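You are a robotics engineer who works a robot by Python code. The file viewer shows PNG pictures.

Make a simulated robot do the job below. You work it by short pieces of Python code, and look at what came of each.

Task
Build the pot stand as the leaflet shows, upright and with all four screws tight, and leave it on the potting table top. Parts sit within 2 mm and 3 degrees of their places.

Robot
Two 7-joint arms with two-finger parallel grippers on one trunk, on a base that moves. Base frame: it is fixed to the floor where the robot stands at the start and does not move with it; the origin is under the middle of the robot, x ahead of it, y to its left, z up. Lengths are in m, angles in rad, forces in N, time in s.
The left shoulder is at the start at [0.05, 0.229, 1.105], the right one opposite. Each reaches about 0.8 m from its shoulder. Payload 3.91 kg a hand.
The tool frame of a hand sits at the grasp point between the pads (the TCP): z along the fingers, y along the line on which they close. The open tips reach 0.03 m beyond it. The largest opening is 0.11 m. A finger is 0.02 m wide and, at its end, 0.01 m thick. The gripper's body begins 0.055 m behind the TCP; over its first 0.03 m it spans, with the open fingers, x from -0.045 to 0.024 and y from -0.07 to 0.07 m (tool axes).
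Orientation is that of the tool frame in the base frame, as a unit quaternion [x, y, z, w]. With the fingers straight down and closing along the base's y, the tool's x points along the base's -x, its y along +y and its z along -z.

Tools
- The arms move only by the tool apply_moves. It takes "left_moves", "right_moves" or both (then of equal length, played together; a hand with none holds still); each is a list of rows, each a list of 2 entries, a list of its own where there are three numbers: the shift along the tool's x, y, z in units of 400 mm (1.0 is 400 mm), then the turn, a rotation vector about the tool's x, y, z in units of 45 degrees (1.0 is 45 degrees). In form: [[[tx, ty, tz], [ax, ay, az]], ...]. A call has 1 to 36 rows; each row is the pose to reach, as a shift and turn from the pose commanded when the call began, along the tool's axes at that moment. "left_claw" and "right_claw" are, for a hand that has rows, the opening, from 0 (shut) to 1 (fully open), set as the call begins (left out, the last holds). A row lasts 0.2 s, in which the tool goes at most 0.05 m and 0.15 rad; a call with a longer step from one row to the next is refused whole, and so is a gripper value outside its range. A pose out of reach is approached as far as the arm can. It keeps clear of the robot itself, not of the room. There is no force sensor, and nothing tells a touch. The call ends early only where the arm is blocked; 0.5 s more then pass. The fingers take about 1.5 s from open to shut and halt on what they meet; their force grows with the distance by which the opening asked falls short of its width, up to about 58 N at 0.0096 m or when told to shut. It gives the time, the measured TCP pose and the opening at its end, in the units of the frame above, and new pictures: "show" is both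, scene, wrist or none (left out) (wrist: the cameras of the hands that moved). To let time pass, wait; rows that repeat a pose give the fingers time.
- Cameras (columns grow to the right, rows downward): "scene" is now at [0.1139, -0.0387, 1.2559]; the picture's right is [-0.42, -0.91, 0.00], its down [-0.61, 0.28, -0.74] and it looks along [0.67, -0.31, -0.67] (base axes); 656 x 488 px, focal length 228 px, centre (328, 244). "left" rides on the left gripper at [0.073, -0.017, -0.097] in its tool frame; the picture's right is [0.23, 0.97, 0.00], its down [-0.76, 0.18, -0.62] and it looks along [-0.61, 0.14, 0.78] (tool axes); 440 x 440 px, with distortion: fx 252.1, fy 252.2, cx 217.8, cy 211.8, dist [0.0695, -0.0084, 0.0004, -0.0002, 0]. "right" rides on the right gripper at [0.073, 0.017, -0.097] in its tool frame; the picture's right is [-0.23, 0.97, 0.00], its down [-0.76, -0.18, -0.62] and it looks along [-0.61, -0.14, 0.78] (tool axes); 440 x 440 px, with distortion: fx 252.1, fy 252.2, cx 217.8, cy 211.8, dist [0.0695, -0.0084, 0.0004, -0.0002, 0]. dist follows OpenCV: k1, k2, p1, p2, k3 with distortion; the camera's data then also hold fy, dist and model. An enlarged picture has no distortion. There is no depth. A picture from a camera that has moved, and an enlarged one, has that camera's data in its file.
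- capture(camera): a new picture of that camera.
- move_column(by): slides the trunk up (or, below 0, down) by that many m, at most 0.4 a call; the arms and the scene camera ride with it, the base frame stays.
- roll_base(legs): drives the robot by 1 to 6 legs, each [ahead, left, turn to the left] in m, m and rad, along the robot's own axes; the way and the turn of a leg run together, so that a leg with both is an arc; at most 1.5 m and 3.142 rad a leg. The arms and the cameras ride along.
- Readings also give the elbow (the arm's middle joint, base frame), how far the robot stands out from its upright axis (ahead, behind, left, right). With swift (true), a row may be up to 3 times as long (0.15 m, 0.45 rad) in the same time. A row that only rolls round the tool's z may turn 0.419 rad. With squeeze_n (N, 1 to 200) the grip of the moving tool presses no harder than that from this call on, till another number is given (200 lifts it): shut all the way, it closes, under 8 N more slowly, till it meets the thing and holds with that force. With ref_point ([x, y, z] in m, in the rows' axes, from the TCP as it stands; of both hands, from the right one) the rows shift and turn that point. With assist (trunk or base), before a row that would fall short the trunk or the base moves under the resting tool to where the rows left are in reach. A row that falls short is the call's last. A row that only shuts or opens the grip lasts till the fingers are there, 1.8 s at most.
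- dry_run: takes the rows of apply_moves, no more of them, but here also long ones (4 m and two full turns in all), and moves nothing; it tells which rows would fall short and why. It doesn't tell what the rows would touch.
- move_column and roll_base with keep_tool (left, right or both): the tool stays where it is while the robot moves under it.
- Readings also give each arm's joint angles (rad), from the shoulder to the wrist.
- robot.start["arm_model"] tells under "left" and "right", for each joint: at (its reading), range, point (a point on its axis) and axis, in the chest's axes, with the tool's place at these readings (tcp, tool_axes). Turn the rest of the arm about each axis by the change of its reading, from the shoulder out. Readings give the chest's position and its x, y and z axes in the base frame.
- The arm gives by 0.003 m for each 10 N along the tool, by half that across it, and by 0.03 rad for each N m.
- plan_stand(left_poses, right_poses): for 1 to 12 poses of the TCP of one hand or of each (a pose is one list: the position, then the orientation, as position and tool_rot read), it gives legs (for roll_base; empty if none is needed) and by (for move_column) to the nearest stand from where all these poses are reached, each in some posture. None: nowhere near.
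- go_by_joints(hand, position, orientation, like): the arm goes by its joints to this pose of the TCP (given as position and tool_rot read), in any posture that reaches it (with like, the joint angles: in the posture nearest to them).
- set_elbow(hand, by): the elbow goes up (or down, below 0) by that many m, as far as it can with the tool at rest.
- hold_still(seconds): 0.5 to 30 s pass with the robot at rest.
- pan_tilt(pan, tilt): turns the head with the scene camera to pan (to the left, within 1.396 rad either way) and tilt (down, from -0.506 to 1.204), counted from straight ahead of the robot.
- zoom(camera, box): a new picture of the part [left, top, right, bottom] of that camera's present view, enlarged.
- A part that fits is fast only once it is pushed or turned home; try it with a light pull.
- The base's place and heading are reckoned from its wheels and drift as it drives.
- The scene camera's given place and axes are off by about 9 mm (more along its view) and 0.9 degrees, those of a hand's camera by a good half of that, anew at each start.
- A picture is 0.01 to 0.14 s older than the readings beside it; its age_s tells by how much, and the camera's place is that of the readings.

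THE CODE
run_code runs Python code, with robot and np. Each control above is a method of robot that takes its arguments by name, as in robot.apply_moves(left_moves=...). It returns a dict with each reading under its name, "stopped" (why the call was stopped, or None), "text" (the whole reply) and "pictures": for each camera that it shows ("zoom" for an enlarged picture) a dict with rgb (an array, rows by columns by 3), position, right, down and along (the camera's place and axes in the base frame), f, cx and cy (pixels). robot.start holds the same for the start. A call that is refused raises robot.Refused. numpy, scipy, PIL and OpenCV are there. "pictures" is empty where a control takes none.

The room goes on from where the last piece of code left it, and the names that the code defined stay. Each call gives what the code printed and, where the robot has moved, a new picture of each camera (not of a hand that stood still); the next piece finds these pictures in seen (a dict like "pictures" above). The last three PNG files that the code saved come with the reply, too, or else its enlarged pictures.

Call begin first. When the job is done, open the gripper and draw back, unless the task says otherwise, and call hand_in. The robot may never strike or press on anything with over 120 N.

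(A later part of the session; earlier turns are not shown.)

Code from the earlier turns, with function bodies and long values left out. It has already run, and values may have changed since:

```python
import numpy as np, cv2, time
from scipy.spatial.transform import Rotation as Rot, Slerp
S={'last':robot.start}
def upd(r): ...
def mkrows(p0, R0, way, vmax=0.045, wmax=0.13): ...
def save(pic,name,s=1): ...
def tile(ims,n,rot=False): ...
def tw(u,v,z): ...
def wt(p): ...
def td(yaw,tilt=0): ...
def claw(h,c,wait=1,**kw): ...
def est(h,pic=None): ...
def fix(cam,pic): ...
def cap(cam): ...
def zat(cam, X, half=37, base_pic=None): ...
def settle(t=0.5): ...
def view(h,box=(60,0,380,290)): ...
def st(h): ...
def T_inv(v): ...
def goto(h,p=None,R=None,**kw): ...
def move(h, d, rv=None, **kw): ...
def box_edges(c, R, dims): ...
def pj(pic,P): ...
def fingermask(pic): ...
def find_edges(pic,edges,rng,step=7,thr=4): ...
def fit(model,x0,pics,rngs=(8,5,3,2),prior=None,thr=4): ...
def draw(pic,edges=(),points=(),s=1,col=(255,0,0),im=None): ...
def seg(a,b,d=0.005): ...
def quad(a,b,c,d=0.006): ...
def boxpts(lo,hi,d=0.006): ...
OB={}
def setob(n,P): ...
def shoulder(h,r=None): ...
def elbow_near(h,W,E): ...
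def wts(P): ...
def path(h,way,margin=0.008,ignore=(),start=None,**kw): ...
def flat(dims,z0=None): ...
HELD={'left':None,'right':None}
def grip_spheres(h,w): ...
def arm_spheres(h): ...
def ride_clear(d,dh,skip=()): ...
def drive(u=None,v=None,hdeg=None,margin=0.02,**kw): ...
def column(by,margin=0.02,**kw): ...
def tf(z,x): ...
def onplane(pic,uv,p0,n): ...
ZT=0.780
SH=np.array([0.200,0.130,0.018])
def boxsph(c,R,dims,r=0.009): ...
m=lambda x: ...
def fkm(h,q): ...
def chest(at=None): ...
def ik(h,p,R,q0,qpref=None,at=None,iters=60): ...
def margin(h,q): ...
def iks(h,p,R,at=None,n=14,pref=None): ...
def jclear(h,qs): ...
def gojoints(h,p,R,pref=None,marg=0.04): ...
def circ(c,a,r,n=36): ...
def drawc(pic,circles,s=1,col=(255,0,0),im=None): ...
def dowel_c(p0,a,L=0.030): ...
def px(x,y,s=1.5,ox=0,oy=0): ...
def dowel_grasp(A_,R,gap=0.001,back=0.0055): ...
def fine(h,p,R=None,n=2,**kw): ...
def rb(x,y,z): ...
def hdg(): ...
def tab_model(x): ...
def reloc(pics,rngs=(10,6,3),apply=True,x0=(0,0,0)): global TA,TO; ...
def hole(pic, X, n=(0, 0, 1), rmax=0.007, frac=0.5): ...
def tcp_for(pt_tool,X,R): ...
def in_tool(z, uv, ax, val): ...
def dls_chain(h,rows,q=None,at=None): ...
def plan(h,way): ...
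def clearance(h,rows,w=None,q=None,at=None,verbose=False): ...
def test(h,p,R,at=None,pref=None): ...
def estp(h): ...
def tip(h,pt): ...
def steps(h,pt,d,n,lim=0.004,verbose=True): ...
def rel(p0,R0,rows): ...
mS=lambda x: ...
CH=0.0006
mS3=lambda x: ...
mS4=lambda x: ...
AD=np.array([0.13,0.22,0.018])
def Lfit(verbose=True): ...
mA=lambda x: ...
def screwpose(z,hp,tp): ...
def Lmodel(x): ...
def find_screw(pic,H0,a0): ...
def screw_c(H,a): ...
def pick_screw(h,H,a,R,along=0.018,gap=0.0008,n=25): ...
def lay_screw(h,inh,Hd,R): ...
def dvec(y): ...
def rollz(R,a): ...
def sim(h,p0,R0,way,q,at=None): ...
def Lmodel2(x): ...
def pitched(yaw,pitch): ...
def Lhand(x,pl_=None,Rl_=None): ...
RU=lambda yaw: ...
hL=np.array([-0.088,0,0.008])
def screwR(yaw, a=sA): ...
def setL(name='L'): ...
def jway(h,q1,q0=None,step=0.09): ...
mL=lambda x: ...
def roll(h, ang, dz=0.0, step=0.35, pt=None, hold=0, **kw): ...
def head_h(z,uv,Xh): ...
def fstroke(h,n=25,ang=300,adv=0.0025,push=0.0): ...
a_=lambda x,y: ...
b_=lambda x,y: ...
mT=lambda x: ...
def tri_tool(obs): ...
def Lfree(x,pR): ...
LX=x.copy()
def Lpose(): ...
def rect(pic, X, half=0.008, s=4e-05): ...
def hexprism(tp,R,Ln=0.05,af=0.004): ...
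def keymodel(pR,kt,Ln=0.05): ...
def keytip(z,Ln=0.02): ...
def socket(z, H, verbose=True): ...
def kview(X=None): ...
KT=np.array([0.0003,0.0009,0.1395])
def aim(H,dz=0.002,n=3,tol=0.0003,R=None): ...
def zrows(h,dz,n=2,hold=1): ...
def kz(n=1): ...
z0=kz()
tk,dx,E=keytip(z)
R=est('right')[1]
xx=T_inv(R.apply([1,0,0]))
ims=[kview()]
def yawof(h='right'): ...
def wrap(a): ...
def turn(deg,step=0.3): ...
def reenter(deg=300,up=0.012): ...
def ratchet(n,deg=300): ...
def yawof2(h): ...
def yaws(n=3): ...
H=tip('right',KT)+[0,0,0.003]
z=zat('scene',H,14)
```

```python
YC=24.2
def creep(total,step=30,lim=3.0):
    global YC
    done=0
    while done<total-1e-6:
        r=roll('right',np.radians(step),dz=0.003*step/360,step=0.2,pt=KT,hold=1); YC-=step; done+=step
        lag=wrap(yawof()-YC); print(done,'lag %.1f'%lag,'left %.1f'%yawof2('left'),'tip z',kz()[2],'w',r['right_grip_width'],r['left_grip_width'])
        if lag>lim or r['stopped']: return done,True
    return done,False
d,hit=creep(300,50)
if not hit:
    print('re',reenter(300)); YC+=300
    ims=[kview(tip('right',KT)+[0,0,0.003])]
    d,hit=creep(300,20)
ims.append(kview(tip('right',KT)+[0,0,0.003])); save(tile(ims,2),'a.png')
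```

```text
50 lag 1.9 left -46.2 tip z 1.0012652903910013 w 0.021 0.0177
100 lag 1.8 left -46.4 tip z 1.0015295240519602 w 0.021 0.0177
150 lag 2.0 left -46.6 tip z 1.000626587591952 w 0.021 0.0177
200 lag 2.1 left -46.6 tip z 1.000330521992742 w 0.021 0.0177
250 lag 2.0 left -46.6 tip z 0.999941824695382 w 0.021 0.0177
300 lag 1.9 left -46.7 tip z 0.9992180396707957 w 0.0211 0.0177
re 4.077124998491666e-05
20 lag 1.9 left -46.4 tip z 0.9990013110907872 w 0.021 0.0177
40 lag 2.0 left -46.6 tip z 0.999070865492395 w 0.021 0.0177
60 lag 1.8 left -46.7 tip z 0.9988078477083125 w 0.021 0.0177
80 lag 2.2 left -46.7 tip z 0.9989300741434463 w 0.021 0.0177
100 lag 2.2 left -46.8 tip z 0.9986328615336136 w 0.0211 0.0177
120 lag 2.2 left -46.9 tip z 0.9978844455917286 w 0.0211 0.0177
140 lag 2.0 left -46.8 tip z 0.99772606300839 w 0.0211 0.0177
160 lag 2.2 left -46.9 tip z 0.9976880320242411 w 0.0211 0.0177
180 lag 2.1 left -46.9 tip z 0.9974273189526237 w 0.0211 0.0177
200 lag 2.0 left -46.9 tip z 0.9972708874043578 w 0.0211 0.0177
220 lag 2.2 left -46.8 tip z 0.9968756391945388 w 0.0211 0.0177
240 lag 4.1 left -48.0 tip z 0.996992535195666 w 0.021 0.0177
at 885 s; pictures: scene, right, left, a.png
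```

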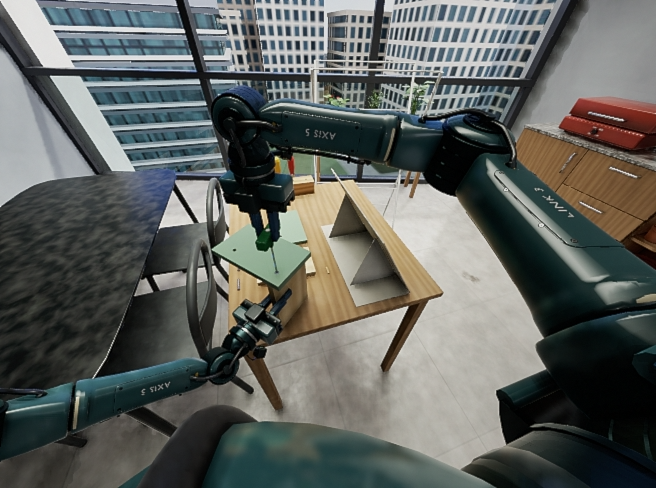

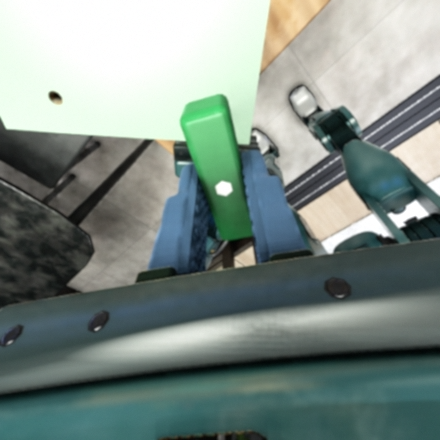

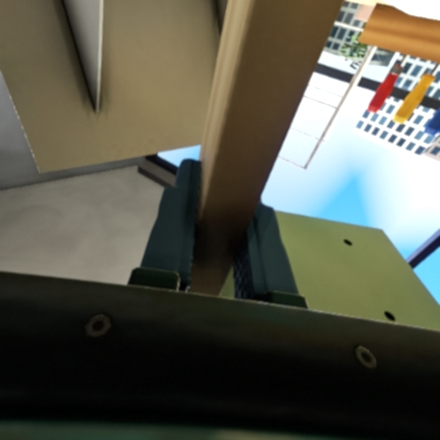

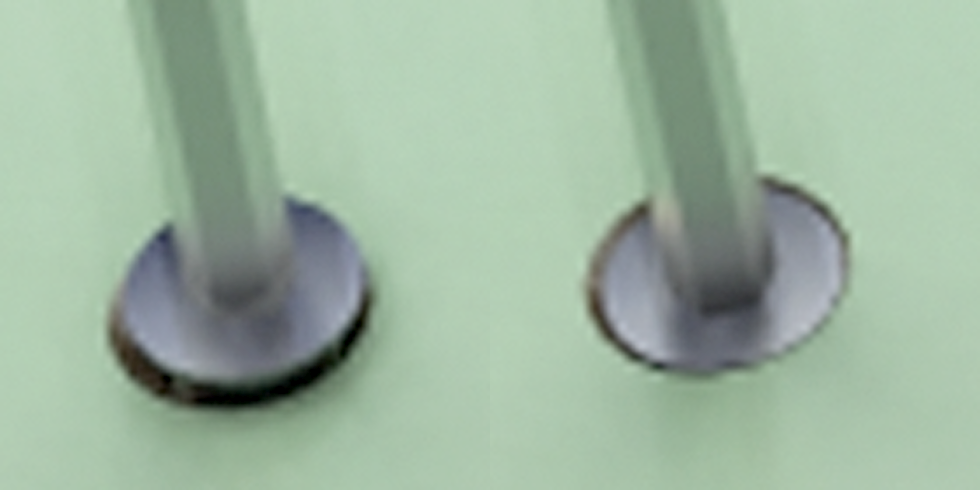

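```python
def hangle():
    # angle of the key's bar in the grip is seen by the right camera; socket angle from scene is hidden, so use the arms' lags
    return wrap(yawof()-YC),yawof2('left')
for i in range(2):
    r=roll('right',np.radians(3),step=0.2,pt=KT,hold=2); YC-=3; print(np.round(hangle(),2),r['right_grip_width'],r['left_grip_width'],kz())
save(tile([kview(tip('right',KT)+[0,0,0.003]),cap('right')],2),'a.png')
```

```text
[  4.24 -48.4 ] 0.021 0.0178 [0.0632 0.518  0.9971]
[  4.46 -48.44] 0.0222 0.0178 [0.064  0.5174 0.9963]
at 886 s; pictures: scene, right, a.png
```

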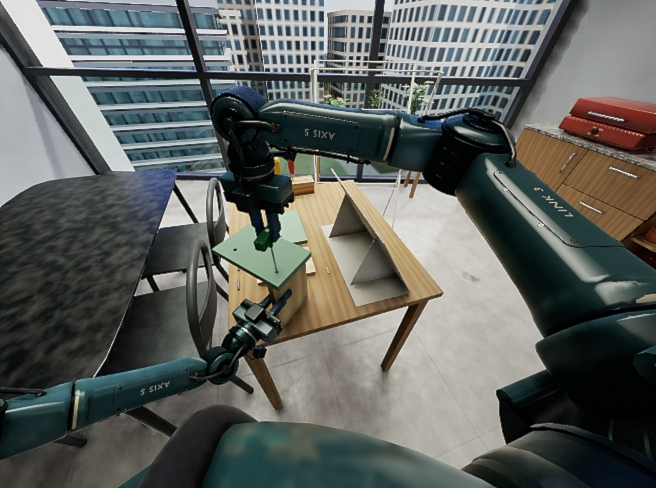

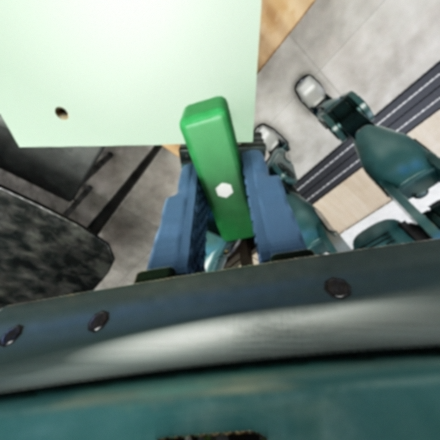

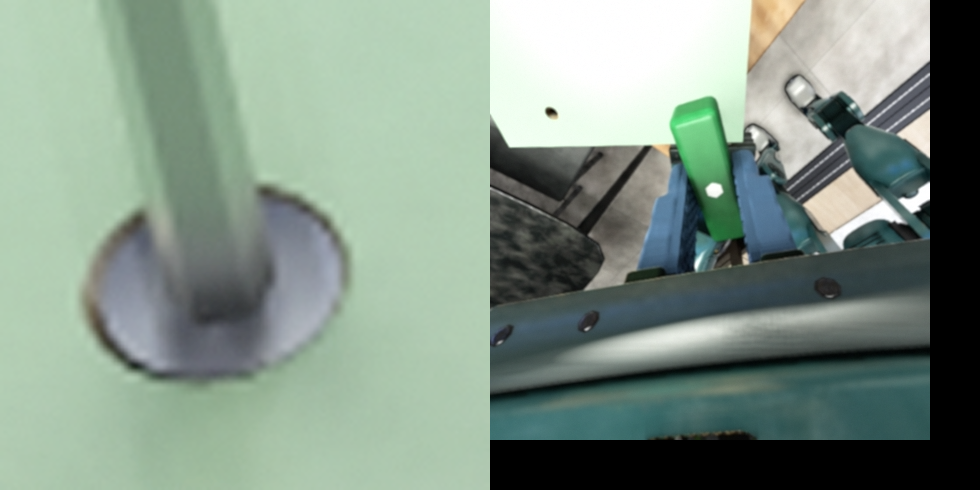

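```python
r=roll('right',-np.radians(10),step=0.1,pt=KT,hold=2); YC+=10; print(np.round(hangle(),2),r['right_grip_width'],r['left_grip_width'],kz())
zrows('right',-0.02,4); zrows('right',-0.04,2); print(kz())
roll('right',-np.radians(236),step=0.4,pt=KT,hold=1); st('right'); st('left')
pl,Rl=Lpose(); Xh=pl+Rl.apply(hL)
z=zat('scene',Xh+[0,0,-0.01],22); save(z,'a.png',1.5)
save(view('left',(150,120,410,380)),'b.png',2)
```

```text
[  0.75 -45.97] 0.0211 0.0176 [0.064  0.5185 0.9969]
[0.0636 0.5186 1.0532]
right uvz [0.0656 0.519  1.1916] z [-0.001 -0.001 -1.   ] y [-0.41   0.912 -0.   ] w 0.0209 q [ 1.74  0.27 -1.41  1.4  -1.44  1.8  -2.41] elb [-0.07  0.26  1.31]
left uvz [0.0591 0.5253 0.9094] z [ 0.707 -0.707  0.021] y [0.707 0.707 0.001] w 0.0176 q [ 0.86  0.46 -1.8   1.51 -1.41 -0.74  2.43] elb [-0.16  0.9   1.06]
at 892 s; pictures: scene, right, left, a.png, b.png
```

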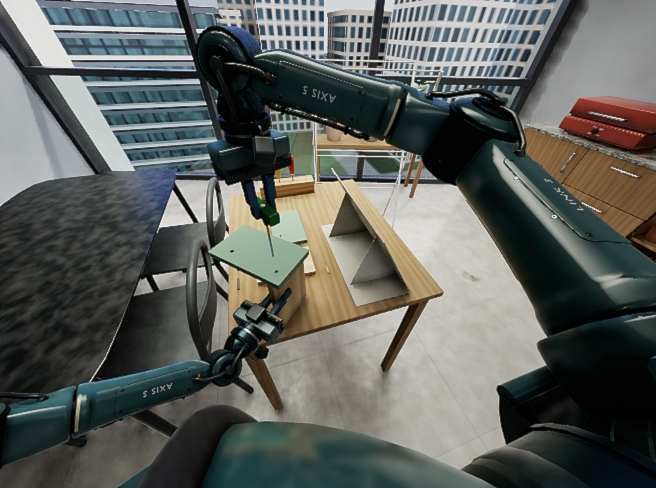

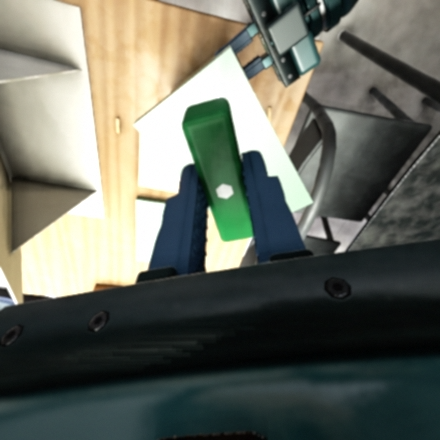

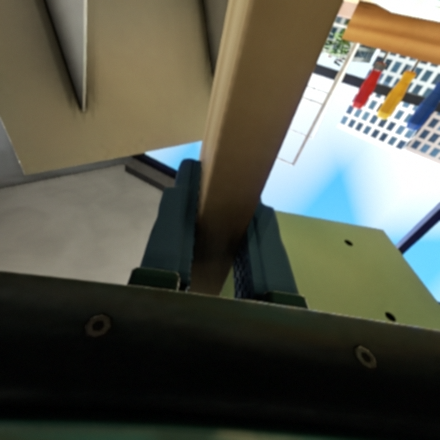

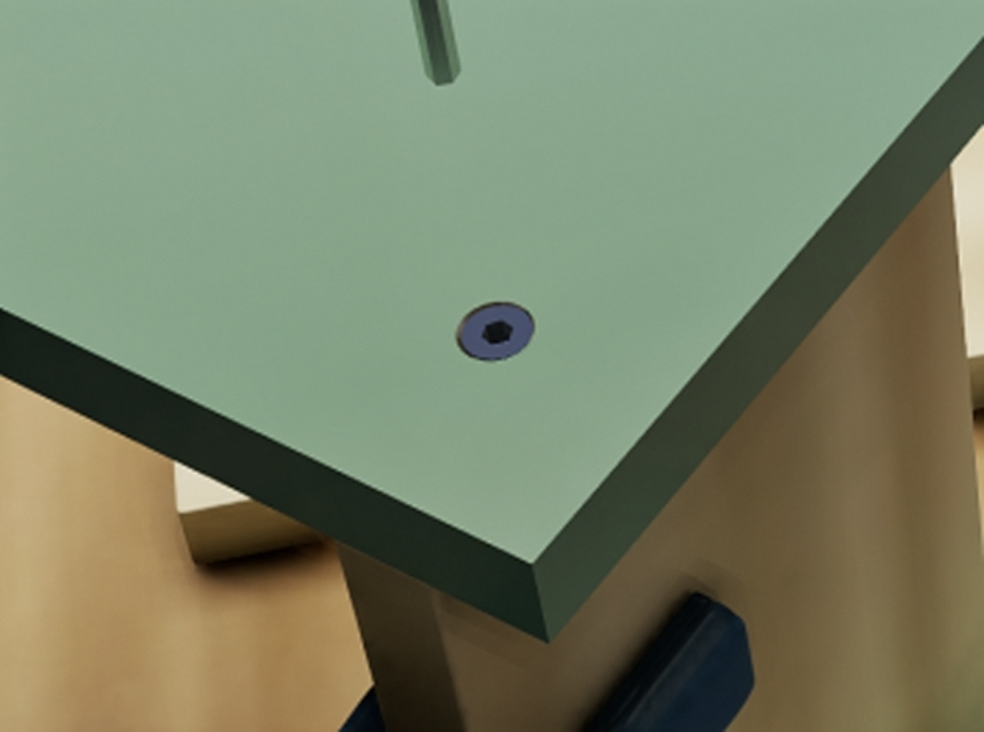

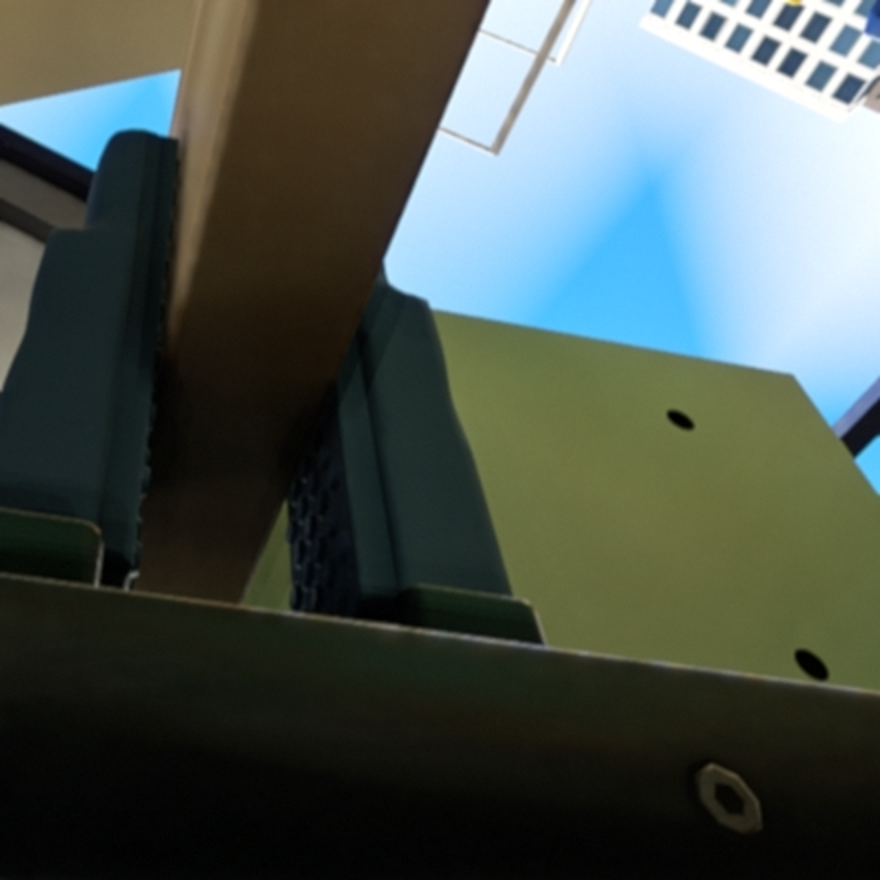

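```python
path('right',[(tw(0.0,0.40,1.27),td(20,0)),(rb(0.27,-0.33,1.27),td(-20,0))],vmax=0.04); st('right')
OB.pop('L',None)
RD=lambda yaw: tf(dvec(yaw),[0,0,1])
p0,R0=est('left');q0=np.array(S['last']['left_joint angles'])
P1=tw(0.07,0.56,1.08)
way=[(p0+[0,0,0.06],R0),(P1,RU(-25))]+[(P1,rollz(RU(-25),-a)) for a in (60,120,180)]+[(tw(0.12,0.54,1.02),RD(-5))]
print(HELD['left'].shape); qs=sim('left',p0,R0,way,q0); print(qs[::8].round(2))
```

```text
clear {'L': (0.056, 'held')}
right uvz [-0.1531  0.2255  1.2689] z [ 0.003 -0.003 -1.   ] y [ 0.345  0.939 -0.001] w 0.0211 q [ 2.62  1.38 -1.88  2.2  -0.96  2.02 -1.86] elb [-0.32  0.02  1.32]
right uvz [-0.1531  0.2255  1.2689] z [ 0.003 -0.003 -1.   ] y [ 0.345  0.939 -0.001] w 0.0211 q [ 2.62  1.38 -1.88  2.2  -0.96  2.02 -1.86] elb [-0.32  0.02  1.32]
(228, 4)
  start [ 0.86  0.46 -1.8   1.51 -1.41 -0.73  2.42] end [-0.07 -0.4  -0.18  1.69 -0.53 -0.13  3.  ] margin 0.00 min|q6| 0.13 maxstep 0.11 err 0.069 {'table': (0.04, 'hand')}
[[ 0.87  0.49 -1.79  1.57 -1.36 -0.72  2.37]
 [ 1.01  0.59 -1.69  1.96 -0.78 -0.91  1.83]
 [ 0.96  0.59 -1.54  2.06 -0.61 -1.04  1.98]
 [ 0.8   0.57 -1.36  2.06 -0.61 -0.96  2.44]
 [ 0.64  0.53 -1.18  2.06 -0.6  -0.87  2.88]
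 [ 0.29  0.32 -0.8   2.06 -0.48 -0.67  3.  ]
 [ 0.07  0.05 -0.53  2.06 -0.18 -0.55  3.  ]
 [-0.07 -0.36 -0.34  1.89 -0.22 -0.35  2.98]]
at 895 s; pictures: scene, right
```

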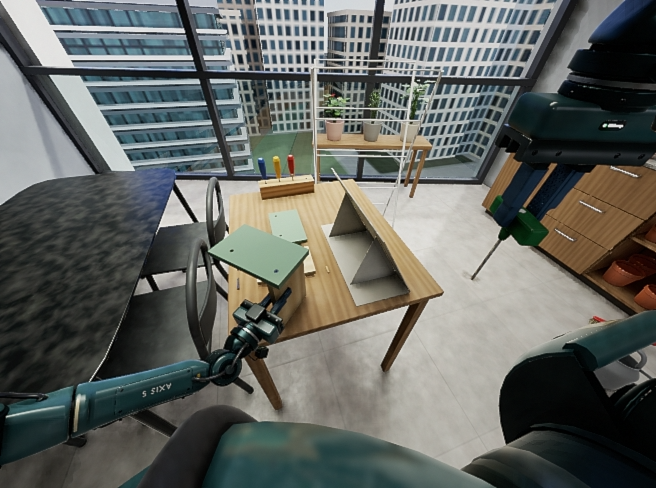

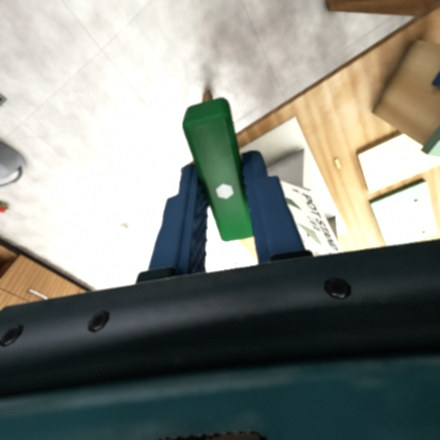

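```python
P1=tw(0.09,0.57,1.03)
way=[(p0+[0,0,0.06],R0),(P1,RU(-25))]+[(P1,rollz(RU(-25),a)) for a in (60,120,180)]+[(tw(0.12,0.54,1.0),RD(-5))]
qs=sim('left',p0,R0,way,q0); print(qs[::8].round(2))
c=clearance('left',mkrows(p0,R0,way,0.015,0.1))
if min([v[0] for v in c.values()]+[1])>0.02 and qs[-1][6]<2:
    path('left',way,vmax=0.02,wmax=0.1,hold=1); st('left')
```

```text
start [ 0.86  0.46 -1.8   1.51 -1.41 -0.73  2.42] end [ 1.46  0.03 -2.32  1.61 -0.16 -1.6  -0.83] margin 0.08 min|q6| 0.68 maxstep 0.10 err 0.000 {'table': (0.04, 'hand')}
[[ 0.87  0.49 -1.79  1.57 -1.36 -0.72  2.37]
 [ 0.97  0.58 -1.67  1.88 -0.81 -0.93  1.86]
 [ 1.1   0.57 -1.8   1.91 -0.72 -1.06  1.38]
 [ 1.23  0.53 -1.95  1.91 -0.69 -1.14  0.89]
 [ 1.36  0.47 -2.11  1.91 -0.64 -1.22  0.4 ]
 [ 1.49  0.39 -2.27  1.91 -0.58 -1.3  -0.07]
 [ 1.61  0.28 -2.43  1.91 -0.5  -1.39 -0.52]
 [ 1.46  0.03 -2.32  1.61 -0.16 -1.6  -0.83]]
clear {'table': (0.04, 'hand')}
left uvz [0.1209 0.5403 0.9983] z [ 0.996 -0.087 -0.01 ] y [-0.087 -0.996 -0.001] w 0.0176 q [ 1.23  0.19 -2.02  1.61 -0.42 -1.51 -1.1 ] elb [-0.08  0.82  1.14]
left uvz [0.1209 0.5403 0.9983] z [ 0.996 -0.087 -0.01 ] y [-0.087 -0.996 -0.001] w 0.0176 q [ 1.23  0.19 -2.02  1.61 -0.42 -1.51 -1.1 ] elb [-0.08  0.82  1.14]
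at 905 s; pictures: scene, left
```

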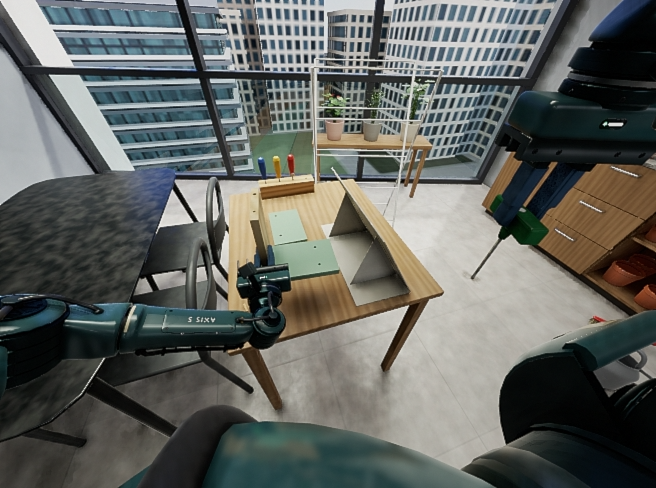

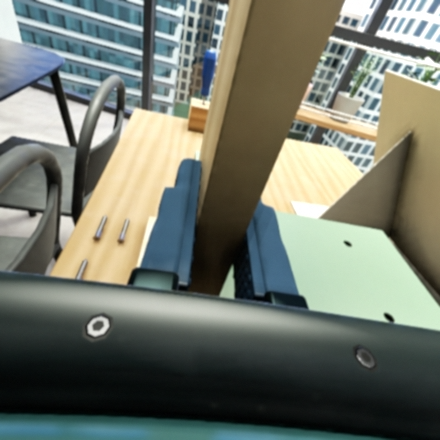

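```python
for at in [(-0.30,0.50,0,1.2),(-0.30,0.45,-15,1.2),(-0.31,0.42,-25,1.2)]:
    print(at)
    try:
        print(' park',test('left',tw(0.465,0.515,0.888),RD(5),at=at,pref=S['last']['left_joint angles']))
        print(' pull',test('left',tw(0.343,0.49,0.815),td(180,0),at=at), test('left',tw(0.343,0.49,0.815),td(0,0),at=at))
    except Exception as e: print(e)
```

```text
(-0.3, 0.5, 0, 1.2)
 park (array([ 1.07, -0.35, -1.72,  0.03, -0.68, -0.68, -0.8 ]), 'err 0.054', 'm 0.00', {'leaflet': (0.03, 'held'), 'table': (0.052, 'hand')})
 pull (array([ 1.24, -0.34, -1.79,  0.03, -1.45,  1.26,  0.4 ]), 'err 0.067', 'm 0.00', {'leaflet': (-0.005, 'held')}) (array([ 1.28, -0.15, -1.8 ,  0.43, -1.5 ,  1.23, -2.53]), 'err 0.061', 'm 0.25', {})
(-0.3, 0.45, -15, 1.2)
 park (array([ 1.15,  0.27, -1.98,  0.72, -0.38, -1.02, -0.78]), 'err 0.000', 'm 0.59', {'leaflet': (0.03, 'held'), 'table': (0.052, 'hand')})
 pull (array([ 1.31,  0.25, -1.83,  0.61, -1.45,  1.18,  0.63]), 'err 0.000', 'm 0.57', {'leaflet': (-0.005, 'held')}) (array([ 1.3 ,  0.25, -1.78,  0.61, -1.49,  1.2 , -2.51]), 'err 0.000', 'm 0.49', {})
(-0.31, 0.42, -25, 1.2)
 park (array([ 1.17,  0.62, -2.01,  1.01, -0.38, -1.14, -0.73]), 'err 0.000', 'm 0.56', {'leaflet': (0.03, 'held'), 'table': (0.052, 'hand')})
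 pull (array([ 1.29,  0.68, -1.74,  0.98, -1.56,  1.15, -3.  ]), 'err 0.758', 'm 0.00', {'leaflet': (-0.005, 'held')}) (array([ 1.31,  0.66, -1.8 ,  0.96, -1.52,  1.14, -2.39]), 'err 0.000', 'm 0.61', {})
at 905 s; pictures: none, as the robot has not moved
```

```python
goto('left',tw(0.20,0.72,1.18),RD(15),vmax=0.03); st('left')
r=drive(-0.40,0.44)
r=drive(hdeg=-25)
r=drive(-0.32,0.42)
upd(robot.pan_tilt(pan=0.35,tilt=0.8)); st('left'); st('right')
```

```text
left uvz [0.1983 0.7181 1.1813] z [0.964 0.264 0.01 ] y [ 0.264 -0.964 -0.005] w 0.0176 q [ 1.56  0.59 -1.8   1.82 -0.09 -1.51 -1.35] elb [-0.1   0.94  1.25]
left uvz [0.1983 0.7181 1.1813] z [0.964 0.264 0.01 ] y [ 0.264 -0.964 -0.005] w 0.0176 q [ 1.56  0.59 -1.8   1.82 -0.09 -1.51 -1.35] elb [-0.1   0.94  1.25]
base [-0.401   0.4373  0.    ] -0.03 None
ride clear {'leaflet': (0.046, 'left')}
base [-0.4001  0.4347  0.    ] -24.84 None
ride clear {'leaflet': (0.044, 'left')}
base [-0.3174  0.4209  0.    ] -24.61 None
left uvz [0.3128 0.3167 1.1803] z [ 0.987 -0.161  0.011] y [-0.161 -0.987 -0.005] w 0.0176 q [ 1.56  0.59 -1.8   1.82 -0.1  -1.51 -1.35] elb [0.13 0.64 1.25]
right uvz [-0.2113  0.0139  1.2689] z [ 0.005 -0.002 -1.   ] y [0.703 0.711 0.002] w 0.021 q [ 2.61  1.38 -1.88  2.2  -0.96  2.02 -1.86] elb [-0.45 -0.1   1.32]
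at 914 s; pictures: scene, right, left
```

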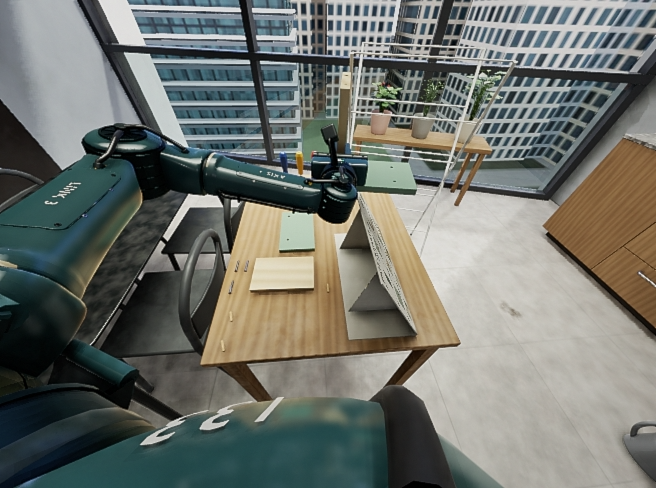

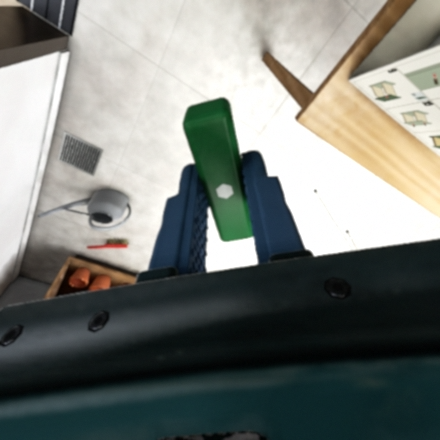

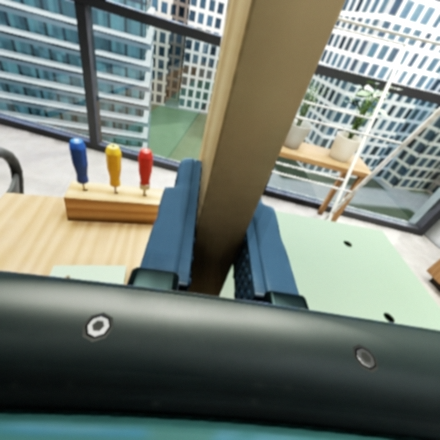

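```python
goto('left',tw(0.36,0.56,1.20),RD(0),vmax=0.03)
zs=[zat('scene',tw(0.25,0.34,ZT),120)]
ims=reloc(zs,rngs=(24,16,10,6,3))
z=zat('scene',tw(0.36,0.48,ZT),50)
mS=flat(SH-CH); xS=fit(mS,[0.262,0.49,np.pi/2],[z],rngs=(14,8,5,3)); print('S1',xS,np.degrees(xS[2]))
mB=flat(AD-CH); xB=fit(mB,[0.472,0.447,np.pi/2],[z],rngs=(14,8,5,3)); print('B',xB,np.degrees(xB[2]))
save(ims[0],'a.png',1.5); save(draw(z,mS(xS)+mB(xB),s=2),'b.png')
pR=estp('left'); z=zat('scene',pR[0]+pR[1].apply([0.0,0.05,0.043]),60)
x=fit(lambda x:Lfree(x,pR),LX,[z],rngs=(8,5,3,2),prior=[0.003,0.002,0.003,0.02,0.03,0.02]);print(x)
save(draw(z,Lfree(x,pR),s=2),'c.png')
```

```text
clear {'leaflet': (0.046, 'held')}
left uvz [0.3581 0.5602 1.1999] z [ 1.    -0.002 -0.004] y [-0.002 -1.    -0.   ] w 0.0176 q [ 1.6   1.28 -1.8   2.04 -0.15 -1.21 -1.37] elb [0.04 0.83 1.26]
n 189 med px 0.27
table shift [0.0039 0.0026 0.003 ]
n 163 med px 0.23
S1 [0.2714 0.4871 1.5398] 88.22289524338133
n 120 med px 0.62
B [0.4824 0.4438 1.5709] 90.00763743614259
n 286 med px 0.12
[ 0.001  -0.0001 -0.0016  0.0005  0.0242  0.001 ]
at 916 s; pictures: scene, left, a.png, b.png, c.png
```

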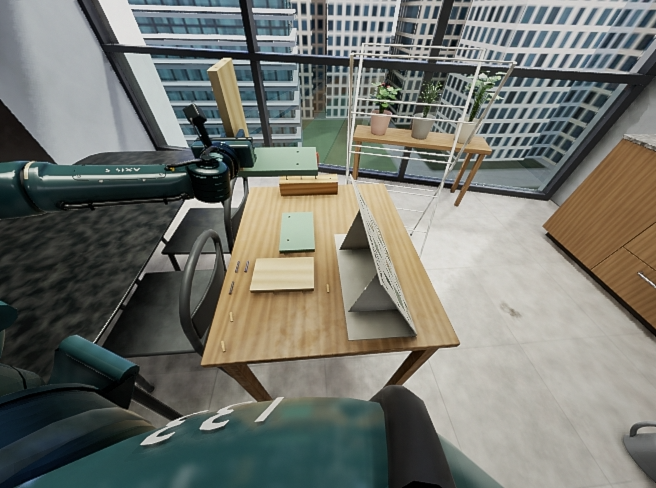

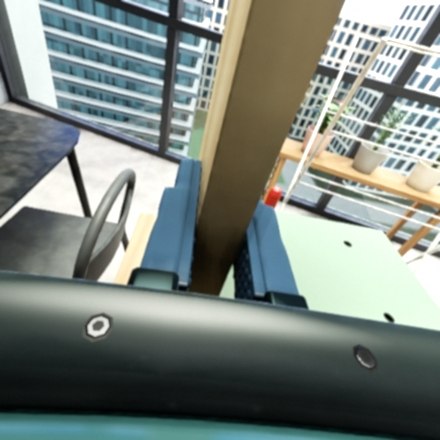

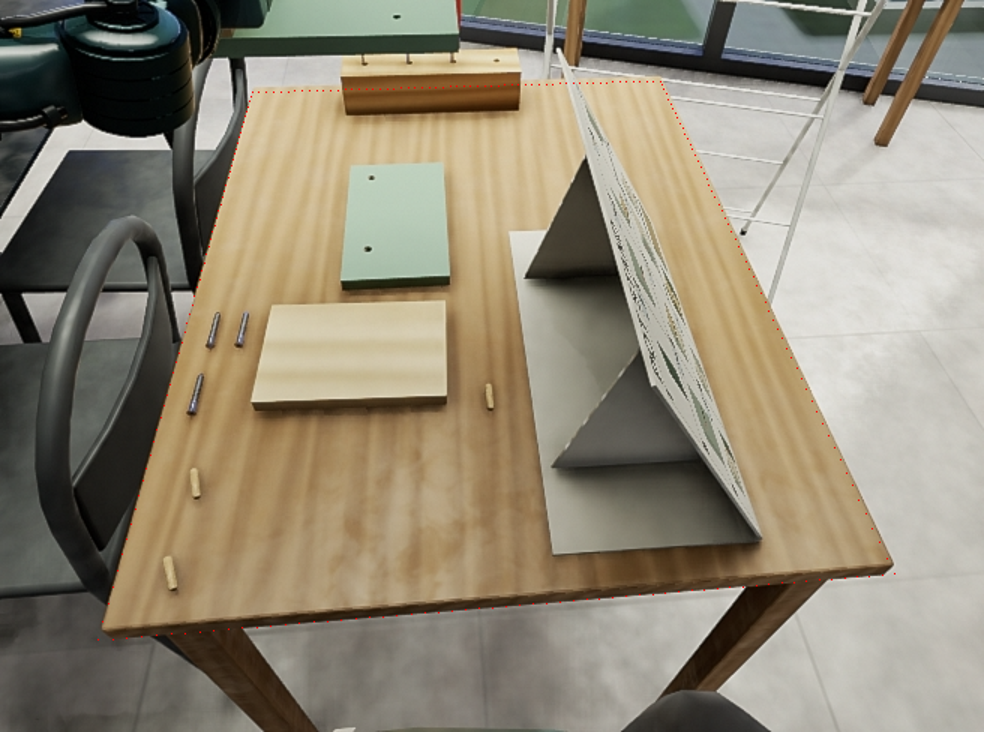

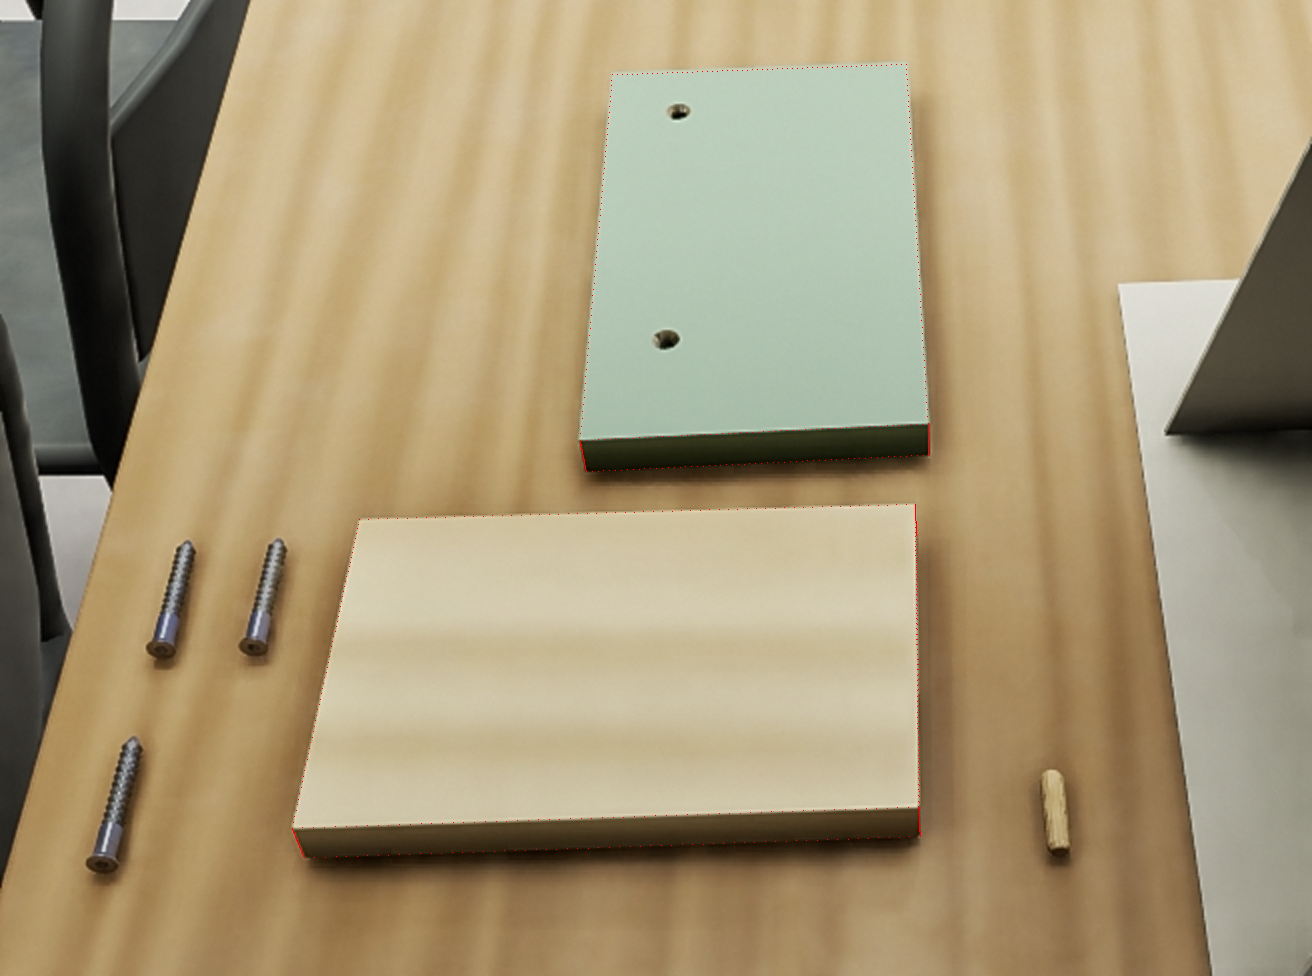

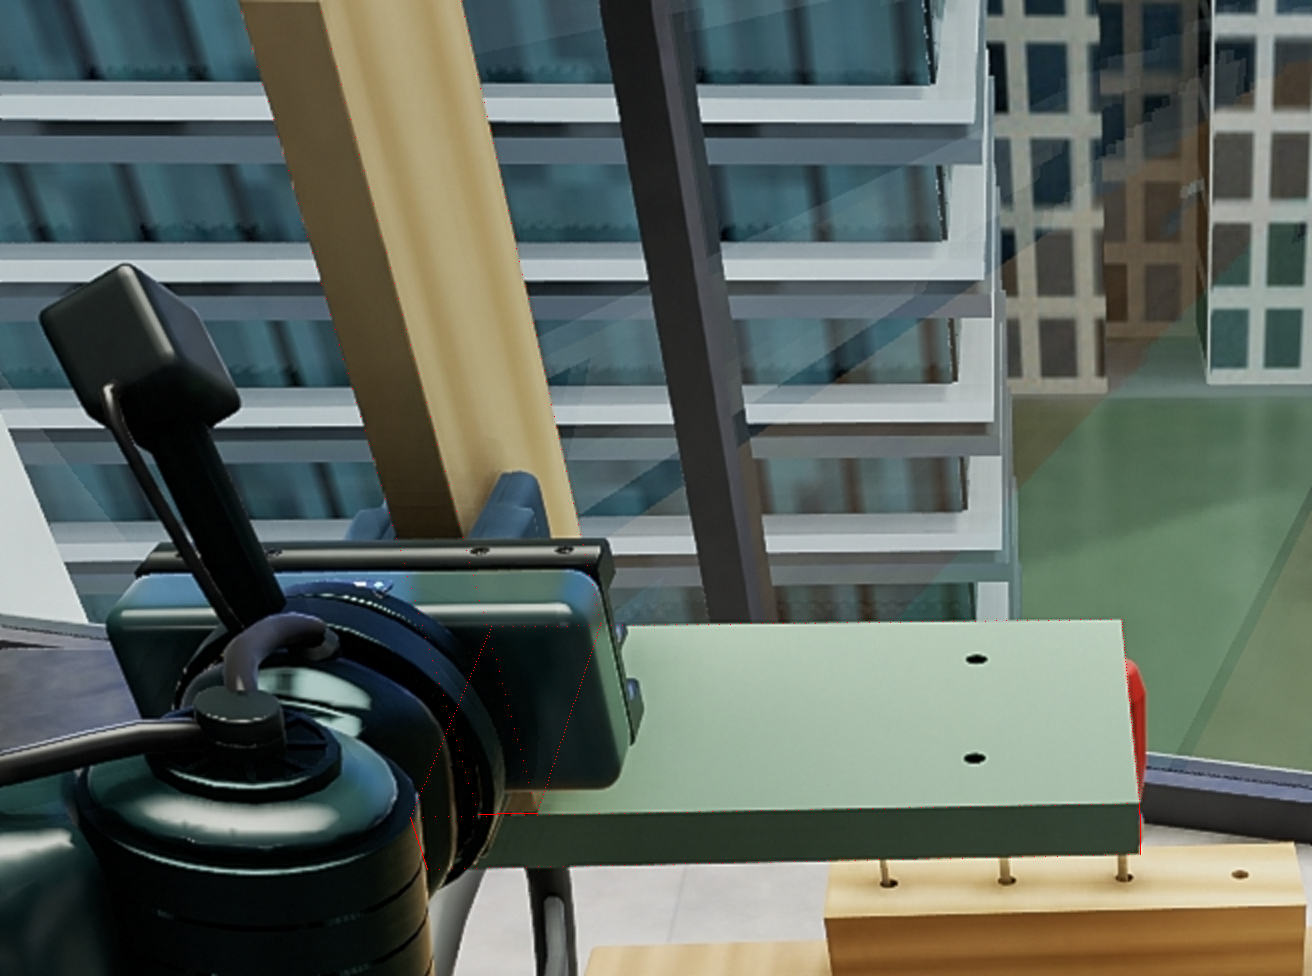

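```python
LX=x.copy()
def Ltarget(p,R):
    Rh=R*Rot.from_rotvec(LX[3:]).inv(); return p-Rh.apply(LX[:3]),Rh
ph,Rh=Ltarget(tw(0.475,0.506,0.798+0.088),RD(0))
way=[(tw(0.44,0.55,1.0),Rh),(ph+[0,0,0.015],Rh)]
plan('left',way)
path('left',way,vmax=0.025,hold=1); fine('left',ph+[0,0,0.005],Rh)
steps('left',np.zeros(3),[0,0,-0.002],6,lim=0.0025)
z=zat('scene',tw(0.48,0.45,0.84),50); save(z,'a.png',1.5)
```

```text
end q [ 1.02  0.46 -1.92  0.61 -0.56 -0.89 -0.56] min margin 0.5 elb [0.09 0.61 1.1 ]
every row is in reach {'leaflet': (0.032, 'held')}
clear {'leaflet': (0.032, 'held')}
left uvz [0.4783 0.5066 0.8996] z [ 1.     0.002 -0.021] y [ 0.002 -1.     0.006] w 0.0176 q [ 1.03  0.46 -1.92  0.61 -0.56 -0.9  -0.56] elb [0.09 0.62 1.1 ]
left uvz [0.4776 0.5058 0.8894] z [ 1.    -0.005 -0.029] y [-0.005 -1.    -0.001] w 0.0176 q [ 1.    0.43 -1.92  0.54 -0.58 -0.87 -0.52] elb [0.09 0.61 1.1 ]
0 [0.4763 0.5053 0.8876] dev mm [-1.7 -0.7  0.3]
1 [0.4777 0.5061 0.8863] dev mm [-0.3  0.1  1. ]
2 [0.4779 0.5059 0.8862] dev mm [-0.1 -0.1  2.9]
at 923 s; pictures: scene, left, a.png
```

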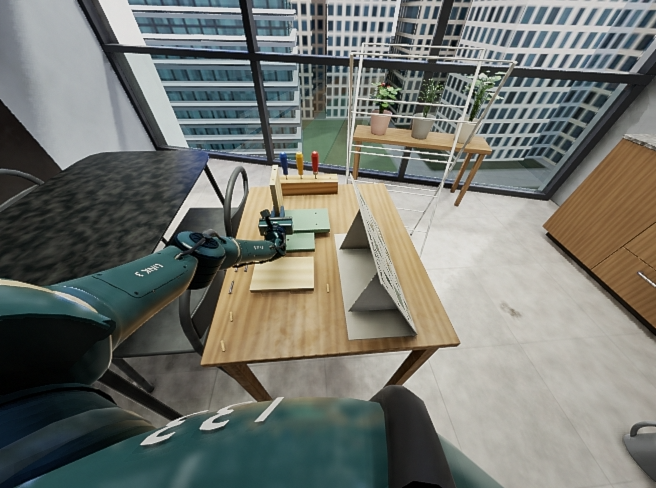

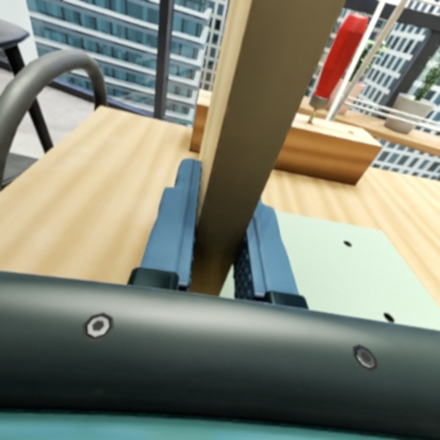

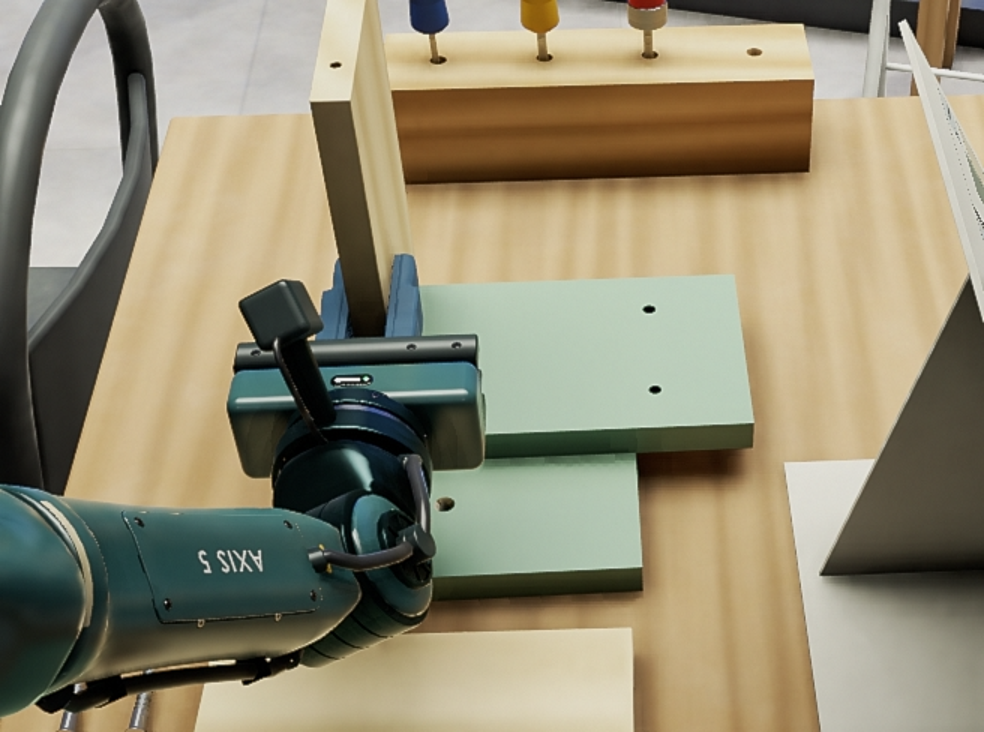

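```python
move('left',[0,0,0.002],quiet=True,hold=1)
claw('left',0.25,3); claw('left',0.5,2)
setL(); LH=HELD['left']; HELD['left']=np.zeros((0,4)); LPARK=est('left')
move('left',[-0.09,0,0.005],ignore=('L',),vmax=0.03); move('left',[-0.03,0.03,0.12],vmax=0.04); st('left')
z=zat('scene',tw(0.5,0.45,0.88),55); save(z,'a.png',1.5)
```

```text
clear {'L': (0.015, 'finger'), 'table': (0.056, 'hand')}
left uvz [0.3859 0.5054 0.8912] z [ 1.    -0.004 -0.029] y [-0.004 -1.     0.002] w 0.0549 q [ 1.02  0.67 -1.95  1.18 -0.53 -1.24 -0.71] elb [0.09 0.68 1.12]
clear {'L': (0.048, 'finger')}
left uvz [0.3559 0.5348 1.0116] z [ 1.    -0.003 -0.029] y [-0.003 -1.     0.001] w 0.0549 q [ 1.23  1.01 -1.93  1.73 -0.47 -1.32 -0.96] elb [0.08 0.76 1.19]
left uvz [0.3559 0.5348 1.0116] z [ 1.    -0.003 -0.029] y [-0.003 -1.     0.001] w 0.0549 q [ 1.23  1.01 -1.93  1.73 -0.47 -1.32 -0.96] elb [0.08 0.76 1.19]
at 929 s; pictures: scene, left, a.png
```

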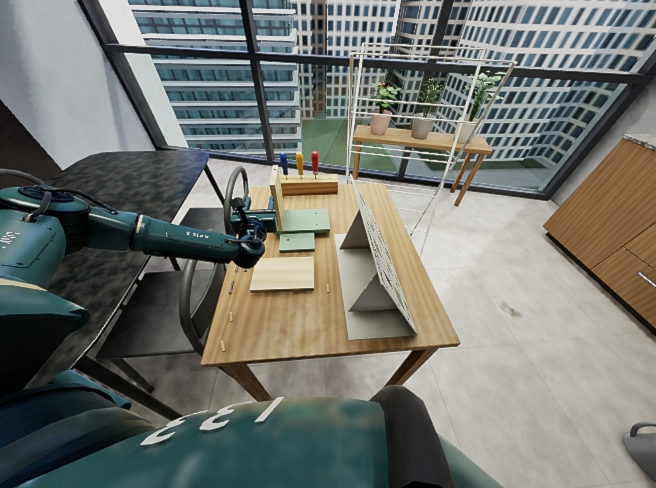

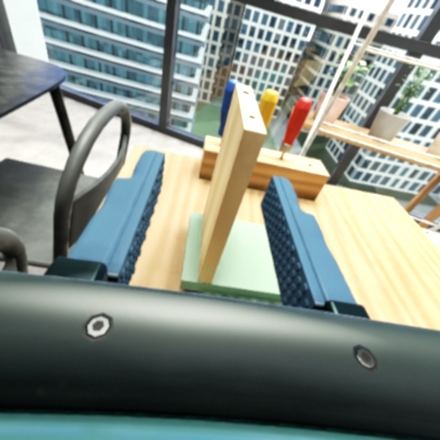

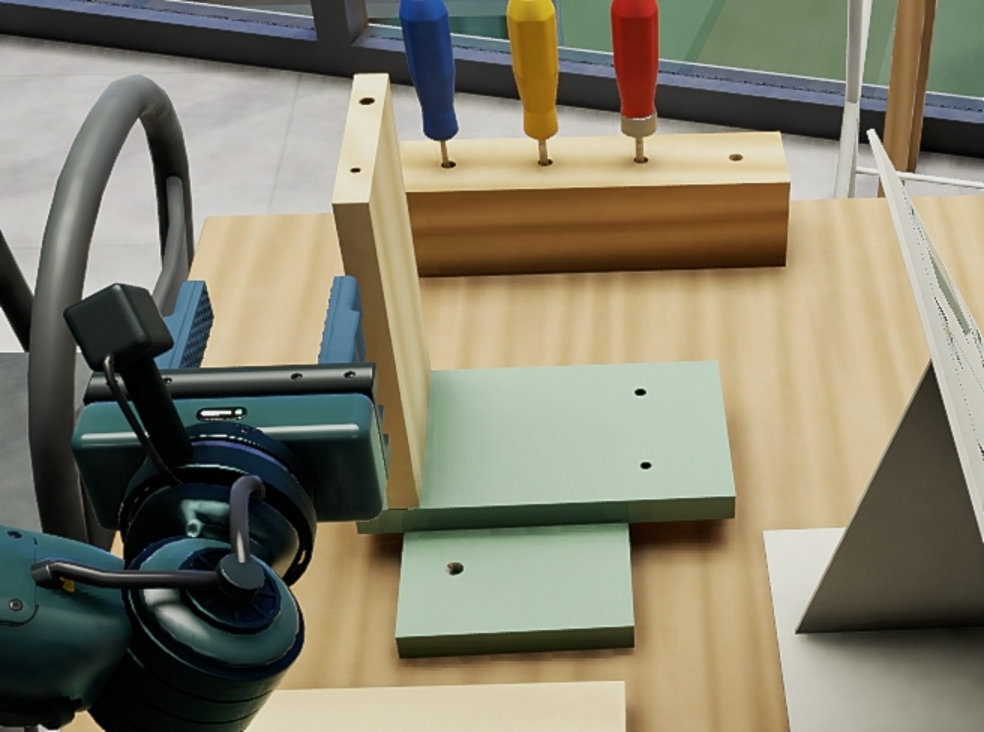

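```python
way=[(tw(0.22,0.68,1.02),td(-10,40)),(tw(0.22,0.70,0.97),td(-30,0))]
p0,R0=est('left'); print(T_inv(td(0,40).apply([0,0,1])),T_inv(td(0,40).apply([1,0,0])))
qs=sim('left',p0,R0,way,np.array(S['last']['left_joint angles']))
way2=[(tw(0.22,0.66,1.03),pitched(RD(-10),45) if False else tf([np.cos(0.8),0,-np.sin(0.8)],[1,0,1])),(tw(0.26,0.68,1.0),td(170,0))]
qs=sim('left',p0,R0,way2,np.array(S['last']['left_joint angles']))
```

```text
[ 0.6428 -0.     -0.766 ] [-0.766   0.     -0.6428]
  start [ 1.23  1.01 -1.93  1.73 -0.47 -1.32 -0.96] end [ 0.95  1.49 -1.22  1.75  1.47 -1.31  0.17] margin 0.30 min|q6| 0.72 maxstep 0.15 err 0.000 {}
  start [ 1.23  1.01 -1.93  1.73 -0.47 -1.32 -0.96] end [ 1.53  1.38 -1.73  1.62  1.55 -1.37 -2.64] margin 0.22 min|q6| 1.01 maxstep 0.14 err 0.000 {}
at 929 s; pictures: none, as the robot has not moved
```

```python
path('left',way,vmax=0.04,claw=1.0,hold=1); st('left')
z=zat('left',tw(0.274,0.587,0.789),60); save(z,'a.png',2)
```

```text
left uvz [0.2197 0.6996 0.9689] z [ 0.003  0.003 -1.   ] y [0.501 0.865 0.004] w 0.1095 q [ 0.93  1.49 -1.21  1.75  1.47 -1.31  0.18] elb [-0.01  0.87  1.24]
left uvz [0.2197 0.6996 0.9689] z [ 0.003  0.003 -1.   ] y [0.501 0.865 0.004] w 0.1095 q [ 0.93  1.49 -1.21  1.75  1.47 -1.31  0.18] elb [-0.01  0.87  1.24]
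at 936 s; pictures: scene, left, a.png
```

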